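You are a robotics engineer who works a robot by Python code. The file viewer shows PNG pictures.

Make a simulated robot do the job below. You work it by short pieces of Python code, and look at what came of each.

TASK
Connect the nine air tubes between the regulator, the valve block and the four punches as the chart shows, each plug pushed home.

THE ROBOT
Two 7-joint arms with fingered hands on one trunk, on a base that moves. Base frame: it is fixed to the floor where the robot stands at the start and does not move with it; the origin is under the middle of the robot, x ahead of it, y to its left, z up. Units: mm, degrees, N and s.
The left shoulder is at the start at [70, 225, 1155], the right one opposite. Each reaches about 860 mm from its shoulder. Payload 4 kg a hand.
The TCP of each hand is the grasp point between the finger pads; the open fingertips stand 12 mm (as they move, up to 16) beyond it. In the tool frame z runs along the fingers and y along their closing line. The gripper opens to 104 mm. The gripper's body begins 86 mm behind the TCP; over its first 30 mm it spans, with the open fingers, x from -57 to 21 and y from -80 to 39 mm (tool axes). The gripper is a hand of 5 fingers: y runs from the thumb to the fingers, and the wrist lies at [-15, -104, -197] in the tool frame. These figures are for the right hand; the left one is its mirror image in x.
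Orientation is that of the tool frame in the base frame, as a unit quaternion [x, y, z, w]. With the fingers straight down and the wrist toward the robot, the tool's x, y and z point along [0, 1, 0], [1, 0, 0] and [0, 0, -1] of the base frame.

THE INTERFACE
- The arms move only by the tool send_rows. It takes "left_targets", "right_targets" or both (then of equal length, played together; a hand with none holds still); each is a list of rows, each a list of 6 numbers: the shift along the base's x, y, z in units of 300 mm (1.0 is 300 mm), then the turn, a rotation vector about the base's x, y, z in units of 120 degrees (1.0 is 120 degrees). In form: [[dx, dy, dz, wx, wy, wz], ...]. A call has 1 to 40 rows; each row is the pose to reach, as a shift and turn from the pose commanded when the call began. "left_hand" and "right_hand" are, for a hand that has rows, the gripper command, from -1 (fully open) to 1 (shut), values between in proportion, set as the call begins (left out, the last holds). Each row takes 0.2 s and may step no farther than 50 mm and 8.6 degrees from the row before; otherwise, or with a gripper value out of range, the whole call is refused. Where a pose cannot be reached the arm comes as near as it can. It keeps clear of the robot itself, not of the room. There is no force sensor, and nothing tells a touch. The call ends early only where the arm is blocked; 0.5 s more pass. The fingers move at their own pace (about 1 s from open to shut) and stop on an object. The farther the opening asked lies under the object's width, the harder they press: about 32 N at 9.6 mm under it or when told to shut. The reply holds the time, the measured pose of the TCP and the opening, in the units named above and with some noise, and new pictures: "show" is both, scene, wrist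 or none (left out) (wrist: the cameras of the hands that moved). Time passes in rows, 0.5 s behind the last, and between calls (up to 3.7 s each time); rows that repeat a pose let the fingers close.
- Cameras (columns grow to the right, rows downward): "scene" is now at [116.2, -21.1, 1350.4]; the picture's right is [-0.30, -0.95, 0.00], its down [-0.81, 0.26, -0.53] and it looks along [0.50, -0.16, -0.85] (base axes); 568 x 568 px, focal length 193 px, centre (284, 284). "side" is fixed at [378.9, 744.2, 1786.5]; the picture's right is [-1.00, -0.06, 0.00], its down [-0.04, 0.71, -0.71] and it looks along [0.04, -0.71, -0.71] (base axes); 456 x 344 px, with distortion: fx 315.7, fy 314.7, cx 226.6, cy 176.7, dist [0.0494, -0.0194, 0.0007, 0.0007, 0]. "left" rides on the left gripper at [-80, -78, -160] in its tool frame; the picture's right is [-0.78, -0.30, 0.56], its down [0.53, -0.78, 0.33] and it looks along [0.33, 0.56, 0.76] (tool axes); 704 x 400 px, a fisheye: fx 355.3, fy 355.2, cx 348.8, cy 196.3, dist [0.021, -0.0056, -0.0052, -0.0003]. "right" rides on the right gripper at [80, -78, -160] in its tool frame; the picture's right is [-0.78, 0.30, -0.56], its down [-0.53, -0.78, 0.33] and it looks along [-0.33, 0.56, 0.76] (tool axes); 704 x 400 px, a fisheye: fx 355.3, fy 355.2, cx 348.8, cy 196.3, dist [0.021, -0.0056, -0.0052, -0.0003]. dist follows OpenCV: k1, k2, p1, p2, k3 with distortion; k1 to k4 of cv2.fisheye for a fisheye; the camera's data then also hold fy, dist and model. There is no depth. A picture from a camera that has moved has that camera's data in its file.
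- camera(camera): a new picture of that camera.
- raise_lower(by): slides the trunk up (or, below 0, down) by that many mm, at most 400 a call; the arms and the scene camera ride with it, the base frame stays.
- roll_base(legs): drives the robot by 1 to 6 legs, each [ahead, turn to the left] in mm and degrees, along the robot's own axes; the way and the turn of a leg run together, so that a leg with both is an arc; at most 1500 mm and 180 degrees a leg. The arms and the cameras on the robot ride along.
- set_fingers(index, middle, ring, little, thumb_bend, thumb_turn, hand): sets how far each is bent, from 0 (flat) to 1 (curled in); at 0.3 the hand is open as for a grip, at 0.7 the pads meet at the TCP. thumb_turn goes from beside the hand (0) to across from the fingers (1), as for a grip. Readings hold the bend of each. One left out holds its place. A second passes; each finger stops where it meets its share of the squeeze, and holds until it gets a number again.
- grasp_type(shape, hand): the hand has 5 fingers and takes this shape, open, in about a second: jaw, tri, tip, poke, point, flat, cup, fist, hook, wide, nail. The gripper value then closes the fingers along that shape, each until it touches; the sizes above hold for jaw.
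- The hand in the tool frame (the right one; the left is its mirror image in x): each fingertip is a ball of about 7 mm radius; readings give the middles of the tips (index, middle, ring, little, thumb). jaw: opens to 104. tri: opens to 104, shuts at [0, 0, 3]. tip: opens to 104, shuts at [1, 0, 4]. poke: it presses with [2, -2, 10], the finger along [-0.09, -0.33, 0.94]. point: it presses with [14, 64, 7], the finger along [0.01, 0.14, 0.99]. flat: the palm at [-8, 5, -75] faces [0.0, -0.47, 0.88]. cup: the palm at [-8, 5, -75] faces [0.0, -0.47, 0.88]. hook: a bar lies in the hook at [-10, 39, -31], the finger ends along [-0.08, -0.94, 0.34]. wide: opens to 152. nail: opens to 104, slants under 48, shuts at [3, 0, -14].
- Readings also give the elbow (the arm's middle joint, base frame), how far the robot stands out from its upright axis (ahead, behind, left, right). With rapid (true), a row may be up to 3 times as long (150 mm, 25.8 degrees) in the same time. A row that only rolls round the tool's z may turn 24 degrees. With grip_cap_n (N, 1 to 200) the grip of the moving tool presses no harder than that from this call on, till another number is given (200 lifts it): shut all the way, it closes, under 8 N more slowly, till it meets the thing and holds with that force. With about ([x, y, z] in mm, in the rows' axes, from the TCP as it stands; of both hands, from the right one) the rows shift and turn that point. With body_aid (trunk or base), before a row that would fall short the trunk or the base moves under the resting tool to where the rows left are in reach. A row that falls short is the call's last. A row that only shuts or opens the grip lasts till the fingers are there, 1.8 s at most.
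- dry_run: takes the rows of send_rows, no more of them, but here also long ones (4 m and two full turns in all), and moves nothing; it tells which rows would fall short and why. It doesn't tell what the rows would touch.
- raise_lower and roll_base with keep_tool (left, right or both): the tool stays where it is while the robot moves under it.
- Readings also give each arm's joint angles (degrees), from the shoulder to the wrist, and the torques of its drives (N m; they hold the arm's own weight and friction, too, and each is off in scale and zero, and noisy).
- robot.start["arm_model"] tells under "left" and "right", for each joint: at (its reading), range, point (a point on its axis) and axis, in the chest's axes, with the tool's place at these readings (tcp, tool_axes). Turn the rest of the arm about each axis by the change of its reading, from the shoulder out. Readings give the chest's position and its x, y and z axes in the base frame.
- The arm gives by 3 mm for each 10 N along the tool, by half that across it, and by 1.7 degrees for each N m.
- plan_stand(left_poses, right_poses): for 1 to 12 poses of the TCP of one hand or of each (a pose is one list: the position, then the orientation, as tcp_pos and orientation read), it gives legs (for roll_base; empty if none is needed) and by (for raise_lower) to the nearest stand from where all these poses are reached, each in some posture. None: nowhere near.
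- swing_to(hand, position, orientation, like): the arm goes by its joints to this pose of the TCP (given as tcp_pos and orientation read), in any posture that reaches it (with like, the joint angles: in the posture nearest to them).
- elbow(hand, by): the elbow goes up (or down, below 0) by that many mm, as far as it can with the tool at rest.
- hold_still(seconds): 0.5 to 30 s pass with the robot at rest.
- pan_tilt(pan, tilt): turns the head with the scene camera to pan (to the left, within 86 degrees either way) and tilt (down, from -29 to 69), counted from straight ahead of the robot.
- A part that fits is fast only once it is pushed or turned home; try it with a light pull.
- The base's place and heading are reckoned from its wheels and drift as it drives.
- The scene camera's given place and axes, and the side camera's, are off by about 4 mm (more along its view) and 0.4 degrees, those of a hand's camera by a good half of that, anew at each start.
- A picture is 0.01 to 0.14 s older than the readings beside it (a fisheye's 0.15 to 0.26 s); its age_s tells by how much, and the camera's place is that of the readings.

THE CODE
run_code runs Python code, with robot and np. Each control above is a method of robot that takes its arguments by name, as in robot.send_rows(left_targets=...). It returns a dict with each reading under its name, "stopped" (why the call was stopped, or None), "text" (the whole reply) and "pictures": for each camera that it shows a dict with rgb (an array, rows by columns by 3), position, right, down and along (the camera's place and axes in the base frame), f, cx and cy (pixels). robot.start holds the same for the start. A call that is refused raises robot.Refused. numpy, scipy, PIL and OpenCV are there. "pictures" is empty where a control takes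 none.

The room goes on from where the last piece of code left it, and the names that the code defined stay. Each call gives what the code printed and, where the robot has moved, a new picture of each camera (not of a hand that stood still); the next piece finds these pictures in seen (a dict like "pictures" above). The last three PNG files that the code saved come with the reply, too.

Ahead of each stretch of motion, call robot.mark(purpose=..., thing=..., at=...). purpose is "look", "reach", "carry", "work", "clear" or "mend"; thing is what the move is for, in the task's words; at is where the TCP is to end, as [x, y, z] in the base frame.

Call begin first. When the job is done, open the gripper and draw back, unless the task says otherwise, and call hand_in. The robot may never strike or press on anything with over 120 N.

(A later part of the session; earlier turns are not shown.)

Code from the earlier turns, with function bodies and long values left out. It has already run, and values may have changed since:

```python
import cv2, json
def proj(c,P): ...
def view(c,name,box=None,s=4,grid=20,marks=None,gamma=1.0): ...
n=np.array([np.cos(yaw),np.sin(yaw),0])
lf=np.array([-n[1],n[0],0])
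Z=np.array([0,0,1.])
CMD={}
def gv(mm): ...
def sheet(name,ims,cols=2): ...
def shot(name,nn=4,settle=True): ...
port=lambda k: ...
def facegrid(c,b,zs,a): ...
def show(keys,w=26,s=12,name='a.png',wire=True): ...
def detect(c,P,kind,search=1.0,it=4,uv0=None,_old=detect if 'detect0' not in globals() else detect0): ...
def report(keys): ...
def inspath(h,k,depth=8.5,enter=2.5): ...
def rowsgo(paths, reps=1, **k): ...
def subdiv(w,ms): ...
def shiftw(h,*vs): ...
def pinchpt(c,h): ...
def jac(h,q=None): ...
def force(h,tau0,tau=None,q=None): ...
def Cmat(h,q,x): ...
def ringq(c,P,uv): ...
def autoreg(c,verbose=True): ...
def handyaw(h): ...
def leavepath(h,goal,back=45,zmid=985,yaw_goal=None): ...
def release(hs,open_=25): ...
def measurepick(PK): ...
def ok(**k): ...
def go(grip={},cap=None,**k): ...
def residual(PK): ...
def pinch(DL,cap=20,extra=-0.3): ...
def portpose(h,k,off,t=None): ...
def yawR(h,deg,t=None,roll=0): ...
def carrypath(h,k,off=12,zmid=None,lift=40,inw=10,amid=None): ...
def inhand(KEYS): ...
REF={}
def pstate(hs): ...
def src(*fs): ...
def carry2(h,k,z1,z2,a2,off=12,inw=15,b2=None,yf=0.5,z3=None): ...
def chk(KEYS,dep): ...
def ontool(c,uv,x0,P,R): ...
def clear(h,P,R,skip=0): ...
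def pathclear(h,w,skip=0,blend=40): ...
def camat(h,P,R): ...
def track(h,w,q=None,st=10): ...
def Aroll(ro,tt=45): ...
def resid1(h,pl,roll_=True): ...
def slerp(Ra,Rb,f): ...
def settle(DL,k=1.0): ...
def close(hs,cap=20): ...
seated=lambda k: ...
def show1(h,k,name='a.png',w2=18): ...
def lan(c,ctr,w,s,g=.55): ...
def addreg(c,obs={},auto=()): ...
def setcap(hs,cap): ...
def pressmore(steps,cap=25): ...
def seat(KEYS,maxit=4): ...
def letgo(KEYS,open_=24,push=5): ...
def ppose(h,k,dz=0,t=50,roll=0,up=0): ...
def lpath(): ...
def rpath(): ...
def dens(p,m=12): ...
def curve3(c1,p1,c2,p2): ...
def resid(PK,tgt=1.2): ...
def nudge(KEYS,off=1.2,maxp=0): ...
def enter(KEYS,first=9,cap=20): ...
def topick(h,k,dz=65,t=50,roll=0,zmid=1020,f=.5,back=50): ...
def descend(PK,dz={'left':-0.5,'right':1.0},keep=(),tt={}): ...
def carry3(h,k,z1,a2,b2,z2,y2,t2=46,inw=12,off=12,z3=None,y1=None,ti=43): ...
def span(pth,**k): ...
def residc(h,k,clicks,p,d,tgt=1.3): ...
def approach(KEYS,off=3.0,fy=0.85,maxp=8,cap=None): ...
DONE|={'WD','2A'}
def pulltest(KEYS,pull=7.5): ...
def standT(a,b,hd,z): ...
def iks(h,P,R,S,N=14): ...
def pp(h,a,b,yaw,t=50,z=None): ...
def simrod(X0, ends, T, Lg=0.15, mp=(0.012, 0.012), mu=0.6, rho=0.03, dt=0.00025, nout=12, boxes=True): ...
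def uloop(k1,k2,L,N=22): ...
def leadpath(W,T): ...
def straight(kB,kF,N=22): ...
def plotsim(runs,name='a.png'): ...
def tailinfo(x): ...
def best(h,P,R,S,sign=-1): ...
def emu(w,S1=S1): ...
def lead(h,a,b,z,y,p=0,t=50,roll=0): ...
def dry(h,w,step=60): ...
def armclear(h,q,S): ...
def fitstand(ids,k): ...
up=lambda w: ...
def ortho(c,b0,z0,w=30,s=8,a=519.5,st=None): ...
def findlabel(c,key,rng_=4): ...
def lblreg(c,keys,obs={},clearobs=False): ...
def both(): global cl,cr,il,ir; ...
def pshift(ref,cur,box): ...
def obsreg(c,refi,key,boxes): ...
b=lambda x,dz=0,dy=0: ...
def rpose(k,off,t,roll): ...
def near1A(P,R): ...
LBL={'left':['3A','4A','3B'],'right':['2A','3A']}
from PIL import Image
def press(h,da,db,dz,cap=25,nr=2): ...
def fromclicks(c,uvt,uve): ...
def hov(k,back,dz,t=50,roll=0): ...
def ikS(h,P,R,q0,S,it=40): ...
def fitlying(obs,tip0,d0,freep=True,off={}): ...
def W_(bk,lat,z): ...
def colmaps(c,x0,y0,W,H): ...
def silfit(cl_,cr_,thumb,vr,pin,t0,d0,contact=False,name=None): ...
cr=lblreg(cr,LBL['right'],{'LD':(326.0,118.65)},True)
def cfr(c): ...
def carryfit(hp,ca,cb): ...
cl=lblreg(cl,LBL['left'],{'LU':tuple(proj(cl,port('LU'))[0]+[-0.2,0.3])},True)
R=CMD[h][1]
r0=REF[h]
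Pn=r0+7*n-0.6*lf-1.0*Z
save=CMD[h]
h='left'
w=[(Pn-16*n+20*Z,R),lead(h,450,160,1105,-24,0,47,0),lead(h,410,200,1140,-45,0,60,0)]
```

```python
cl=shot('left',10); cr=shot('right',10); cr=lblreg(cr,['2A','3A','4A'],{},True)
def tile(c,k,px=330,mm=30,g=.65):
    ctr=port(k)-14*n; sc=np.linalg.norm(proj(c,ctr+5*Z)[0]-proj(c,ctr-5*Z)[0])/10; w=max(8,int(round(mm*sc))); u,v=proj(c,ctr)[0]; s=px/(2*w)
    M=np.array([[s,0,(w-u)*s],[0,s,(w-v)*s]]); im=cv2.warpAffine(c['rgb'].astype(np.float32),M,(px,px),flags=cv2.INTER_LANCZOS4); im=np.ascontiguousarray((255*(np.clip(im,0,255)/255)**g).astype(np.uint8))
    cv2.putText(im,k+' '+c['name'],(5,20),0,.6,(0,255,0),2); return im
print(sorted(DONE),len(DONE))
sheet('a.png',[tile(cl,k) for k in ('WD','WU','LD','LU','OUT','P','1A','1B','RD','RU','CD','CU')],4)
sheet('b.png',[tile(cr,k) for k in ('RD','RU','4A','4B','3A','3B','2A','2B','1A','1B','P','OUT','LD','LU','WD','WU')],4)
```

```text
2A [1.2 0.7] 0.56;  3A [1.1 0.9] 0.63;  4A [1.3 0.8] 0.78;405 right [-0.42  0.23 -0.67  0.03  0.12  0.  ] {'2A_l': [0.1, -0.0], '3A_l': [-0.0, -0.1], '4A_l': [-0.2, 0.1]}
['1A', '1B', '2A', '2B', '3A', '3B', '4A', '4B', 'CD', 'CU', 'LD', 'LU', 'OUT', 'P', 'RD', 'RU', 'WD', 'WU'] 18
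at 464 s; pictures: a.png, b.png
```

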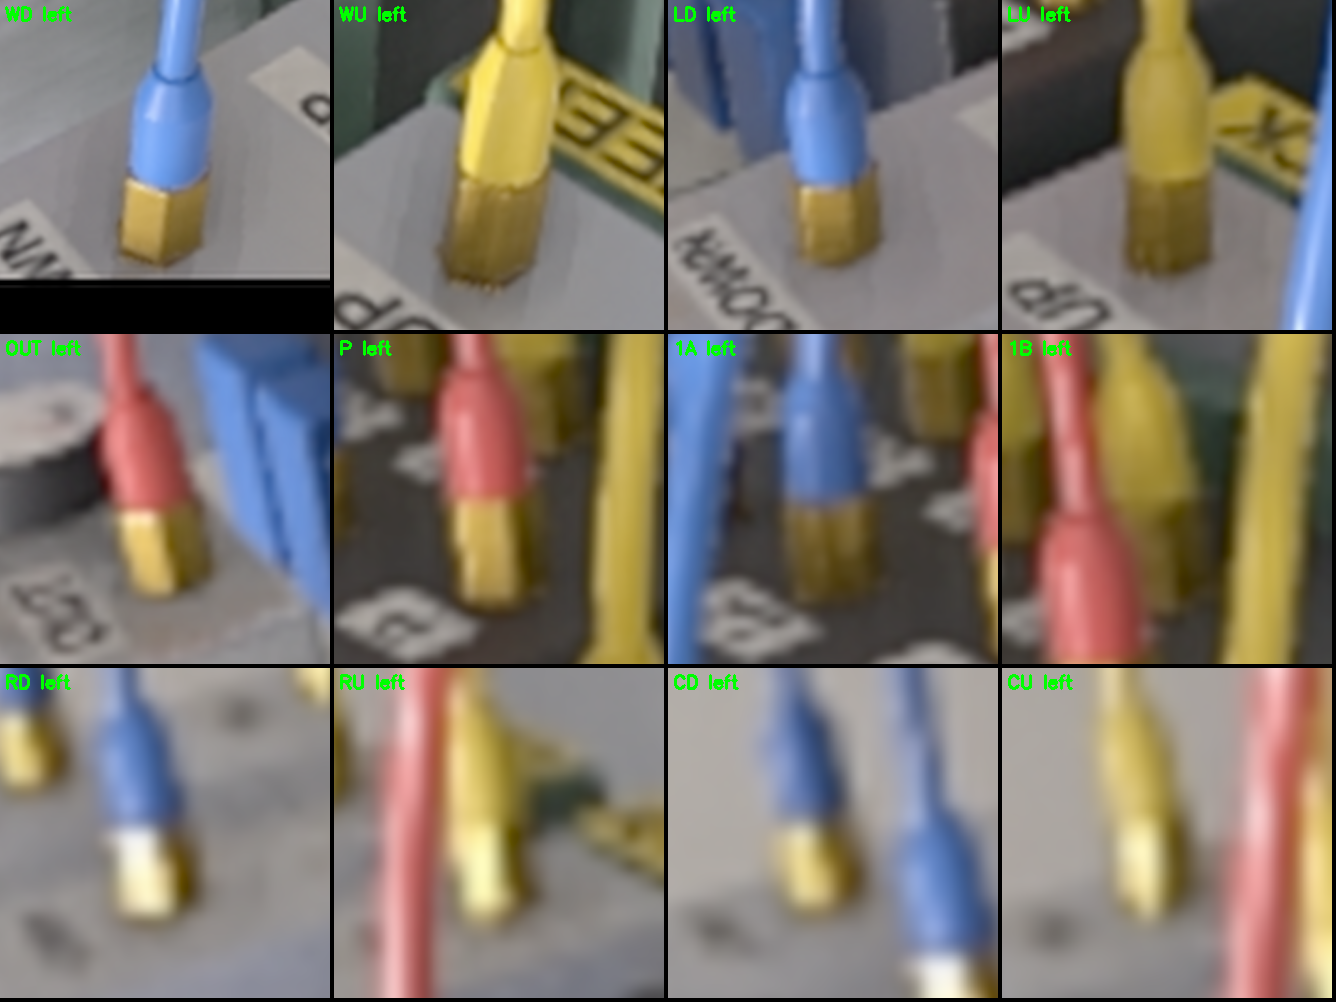

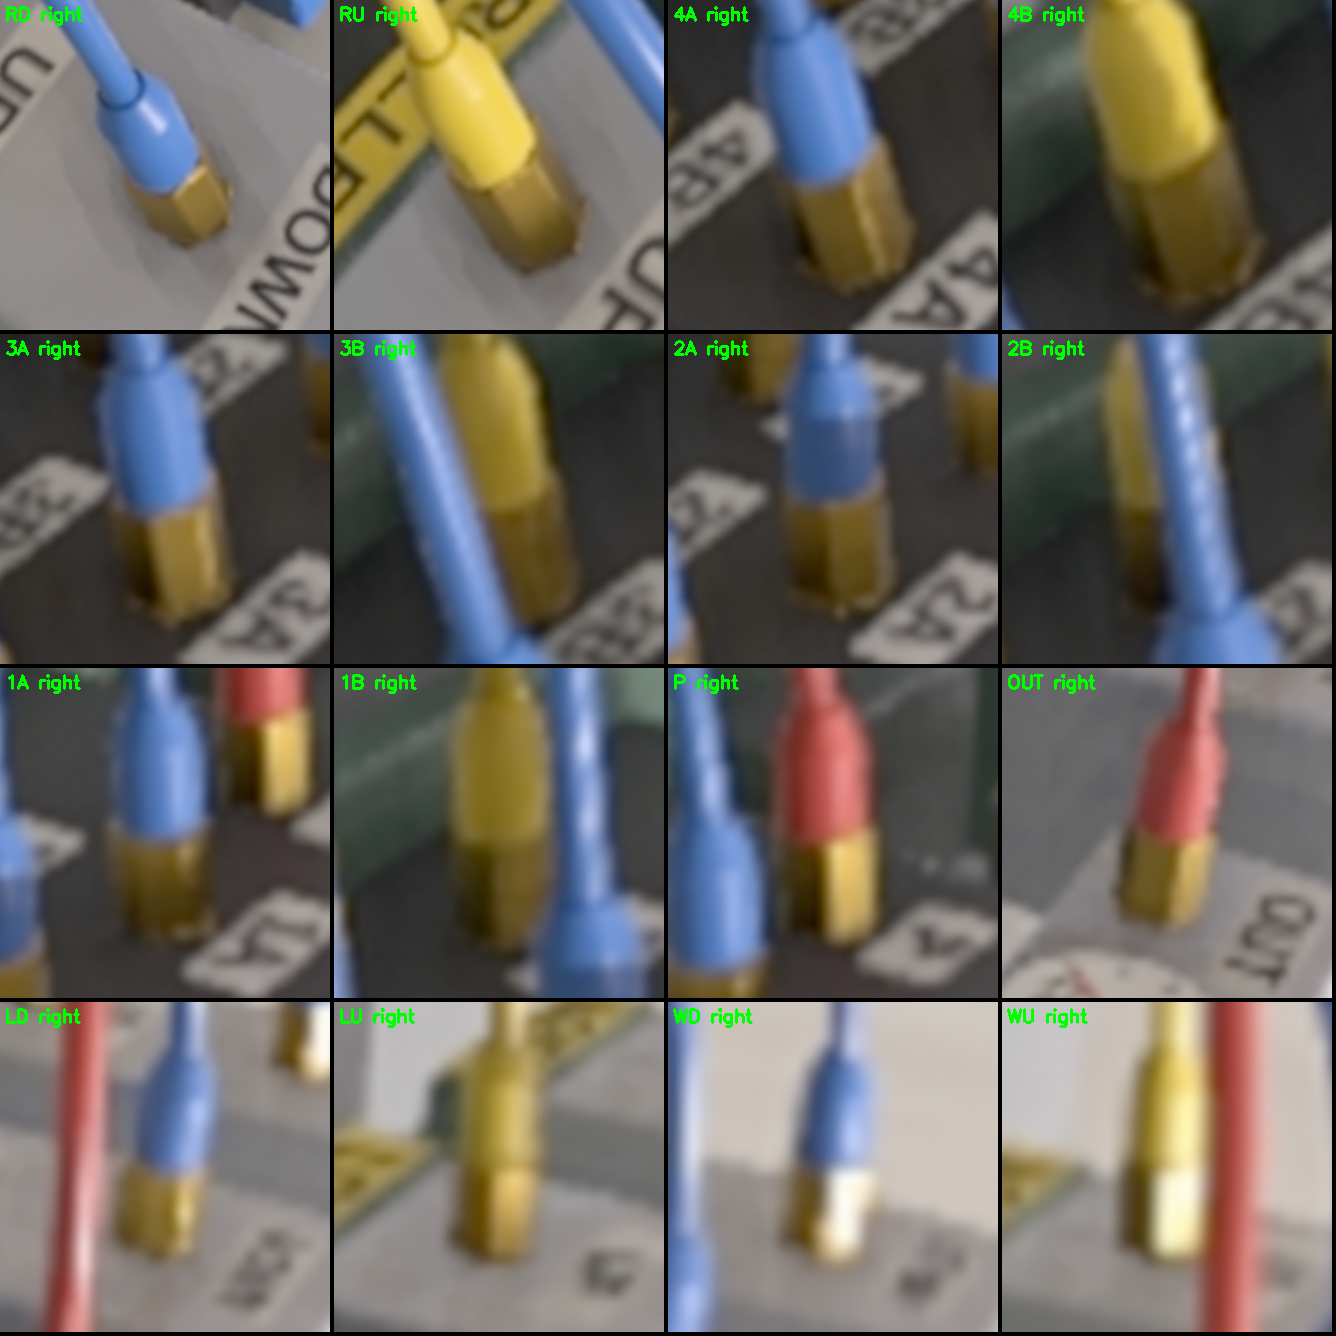

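```python
h='right'; w=[lead(h,425,-200,1158,28,0,60,0),lead(h,385,-270,1165,36,0,60,0)]
print(pathclear(h,w),ok(step=30,right=w))
robot.mark(purpose='clear',thing='right hand away from the tubes',at=w[-1][0].round().tolist())
go(step=30,grip={'right':-1},right=w)
cr=shot('right',10); cs=shot('scene',8); cd=shot('side',8)
sheet('a.png',[tile(cr,k) for k in ('CD','CU','RD','RU','4A','4B','3B','2B')],4)
Image.fromarray(cr['rgb']).resize((1408,800),Image.LANCZOS).save('b.png'); view(cs,'c.png',(130,200,360,370),6,grid=0)
```

```text
((58.1, 'ROLL', (0, -20, 3)), 0.0) (True, 'every row is in reach')
right tcp [ 339.8 -324.6 1162.9] gap 98.3 q [  35.   48.  -10.   78.  118. -104. -145.] el [ -10. -340. 1185.] err(rig) [-0.2  1.  -3.8] rot [0.2 0.  0. ]
t 465.7 base [2.0, 175.0, -26.0] chest [1.2, 175.0, 1355.1]
at 466 s; pictures: scene, right, side, a.png, b.png, c.png
```

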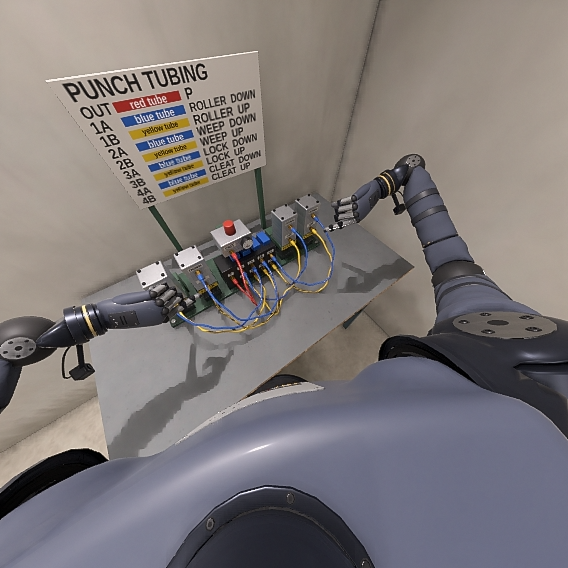

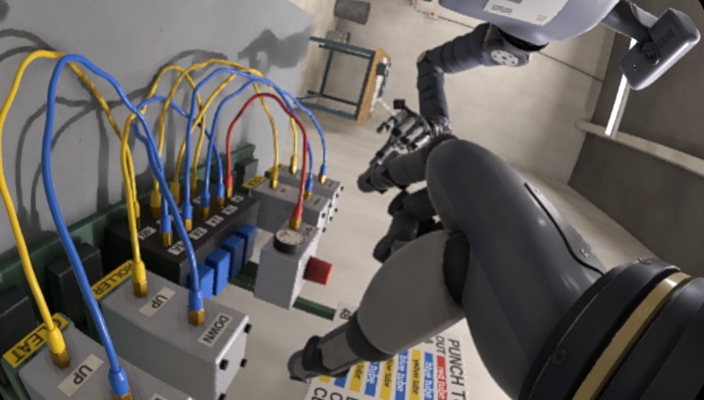

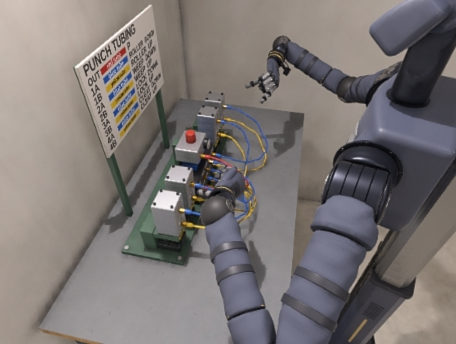

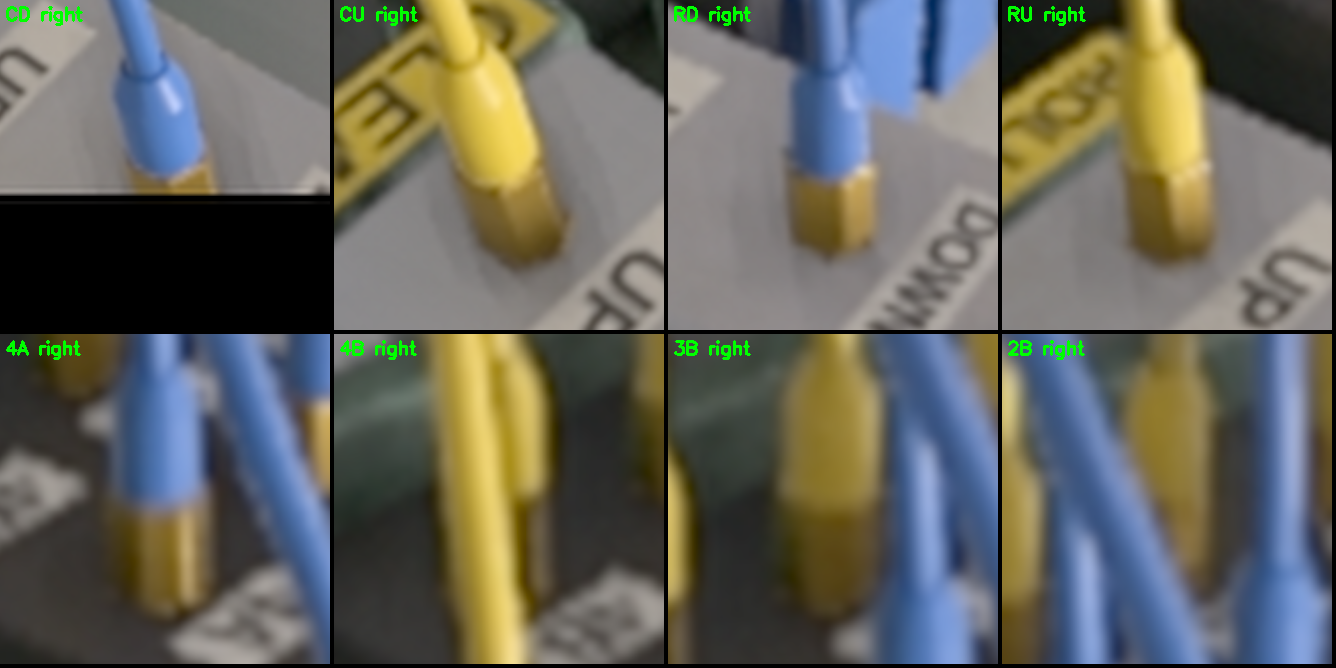

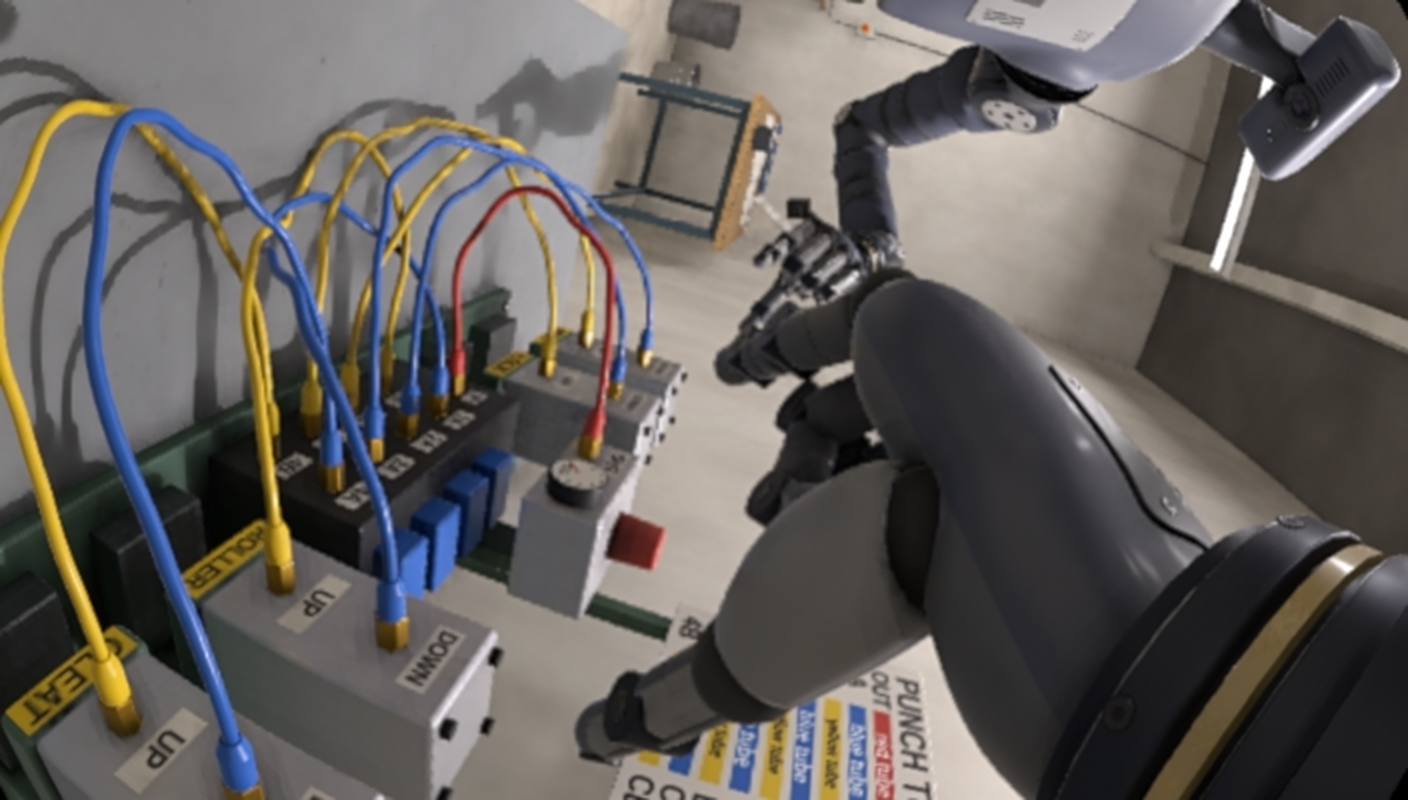

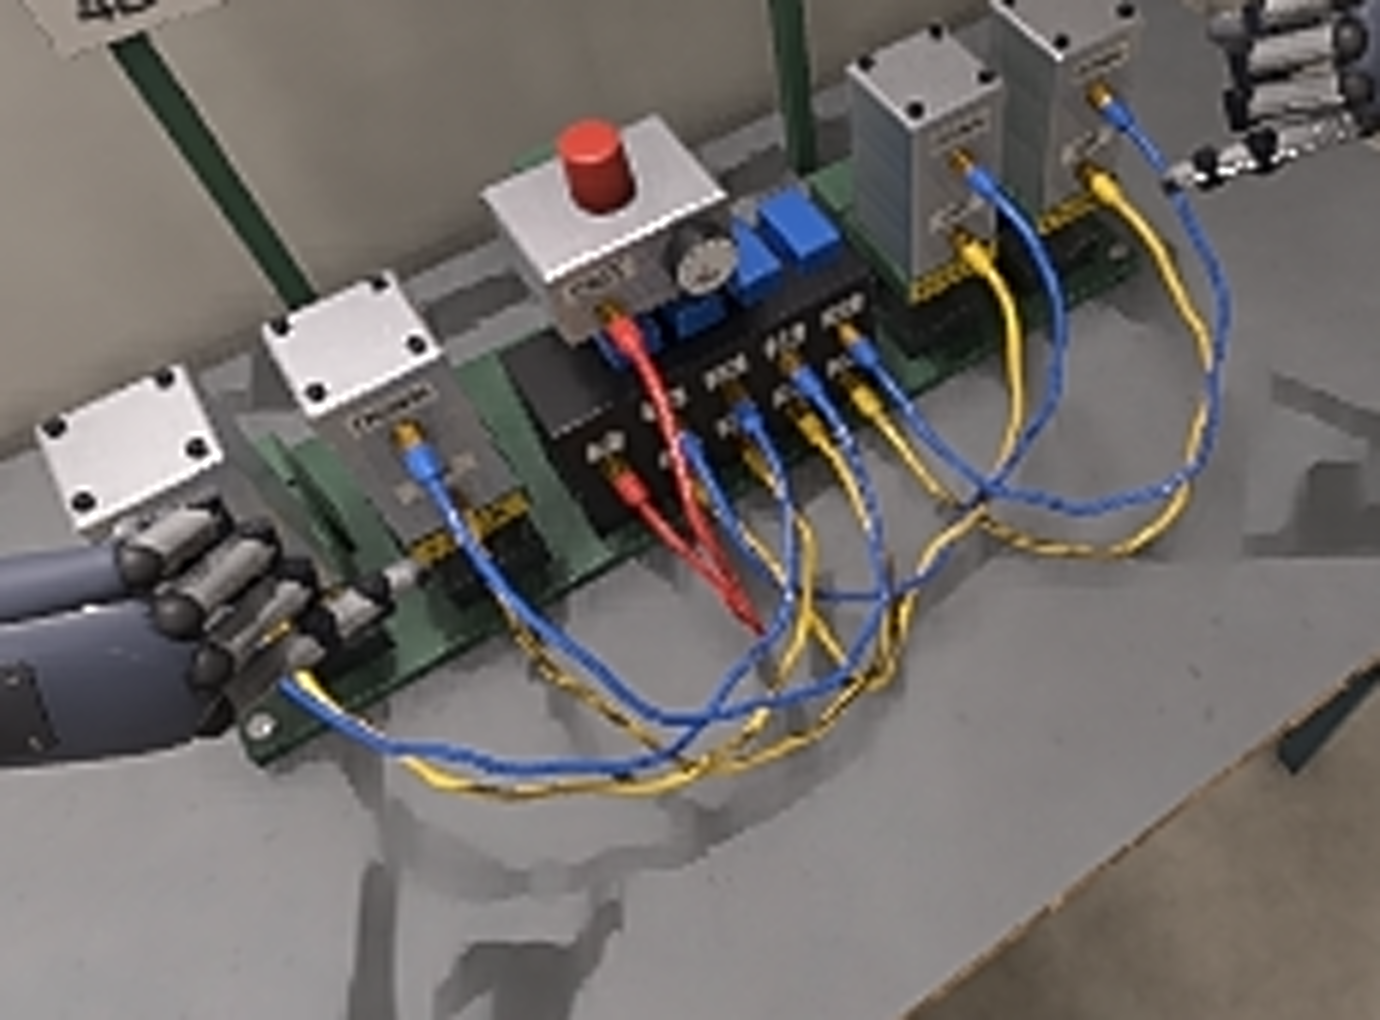

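Request:
hand_in()

```text
Handed in.
```

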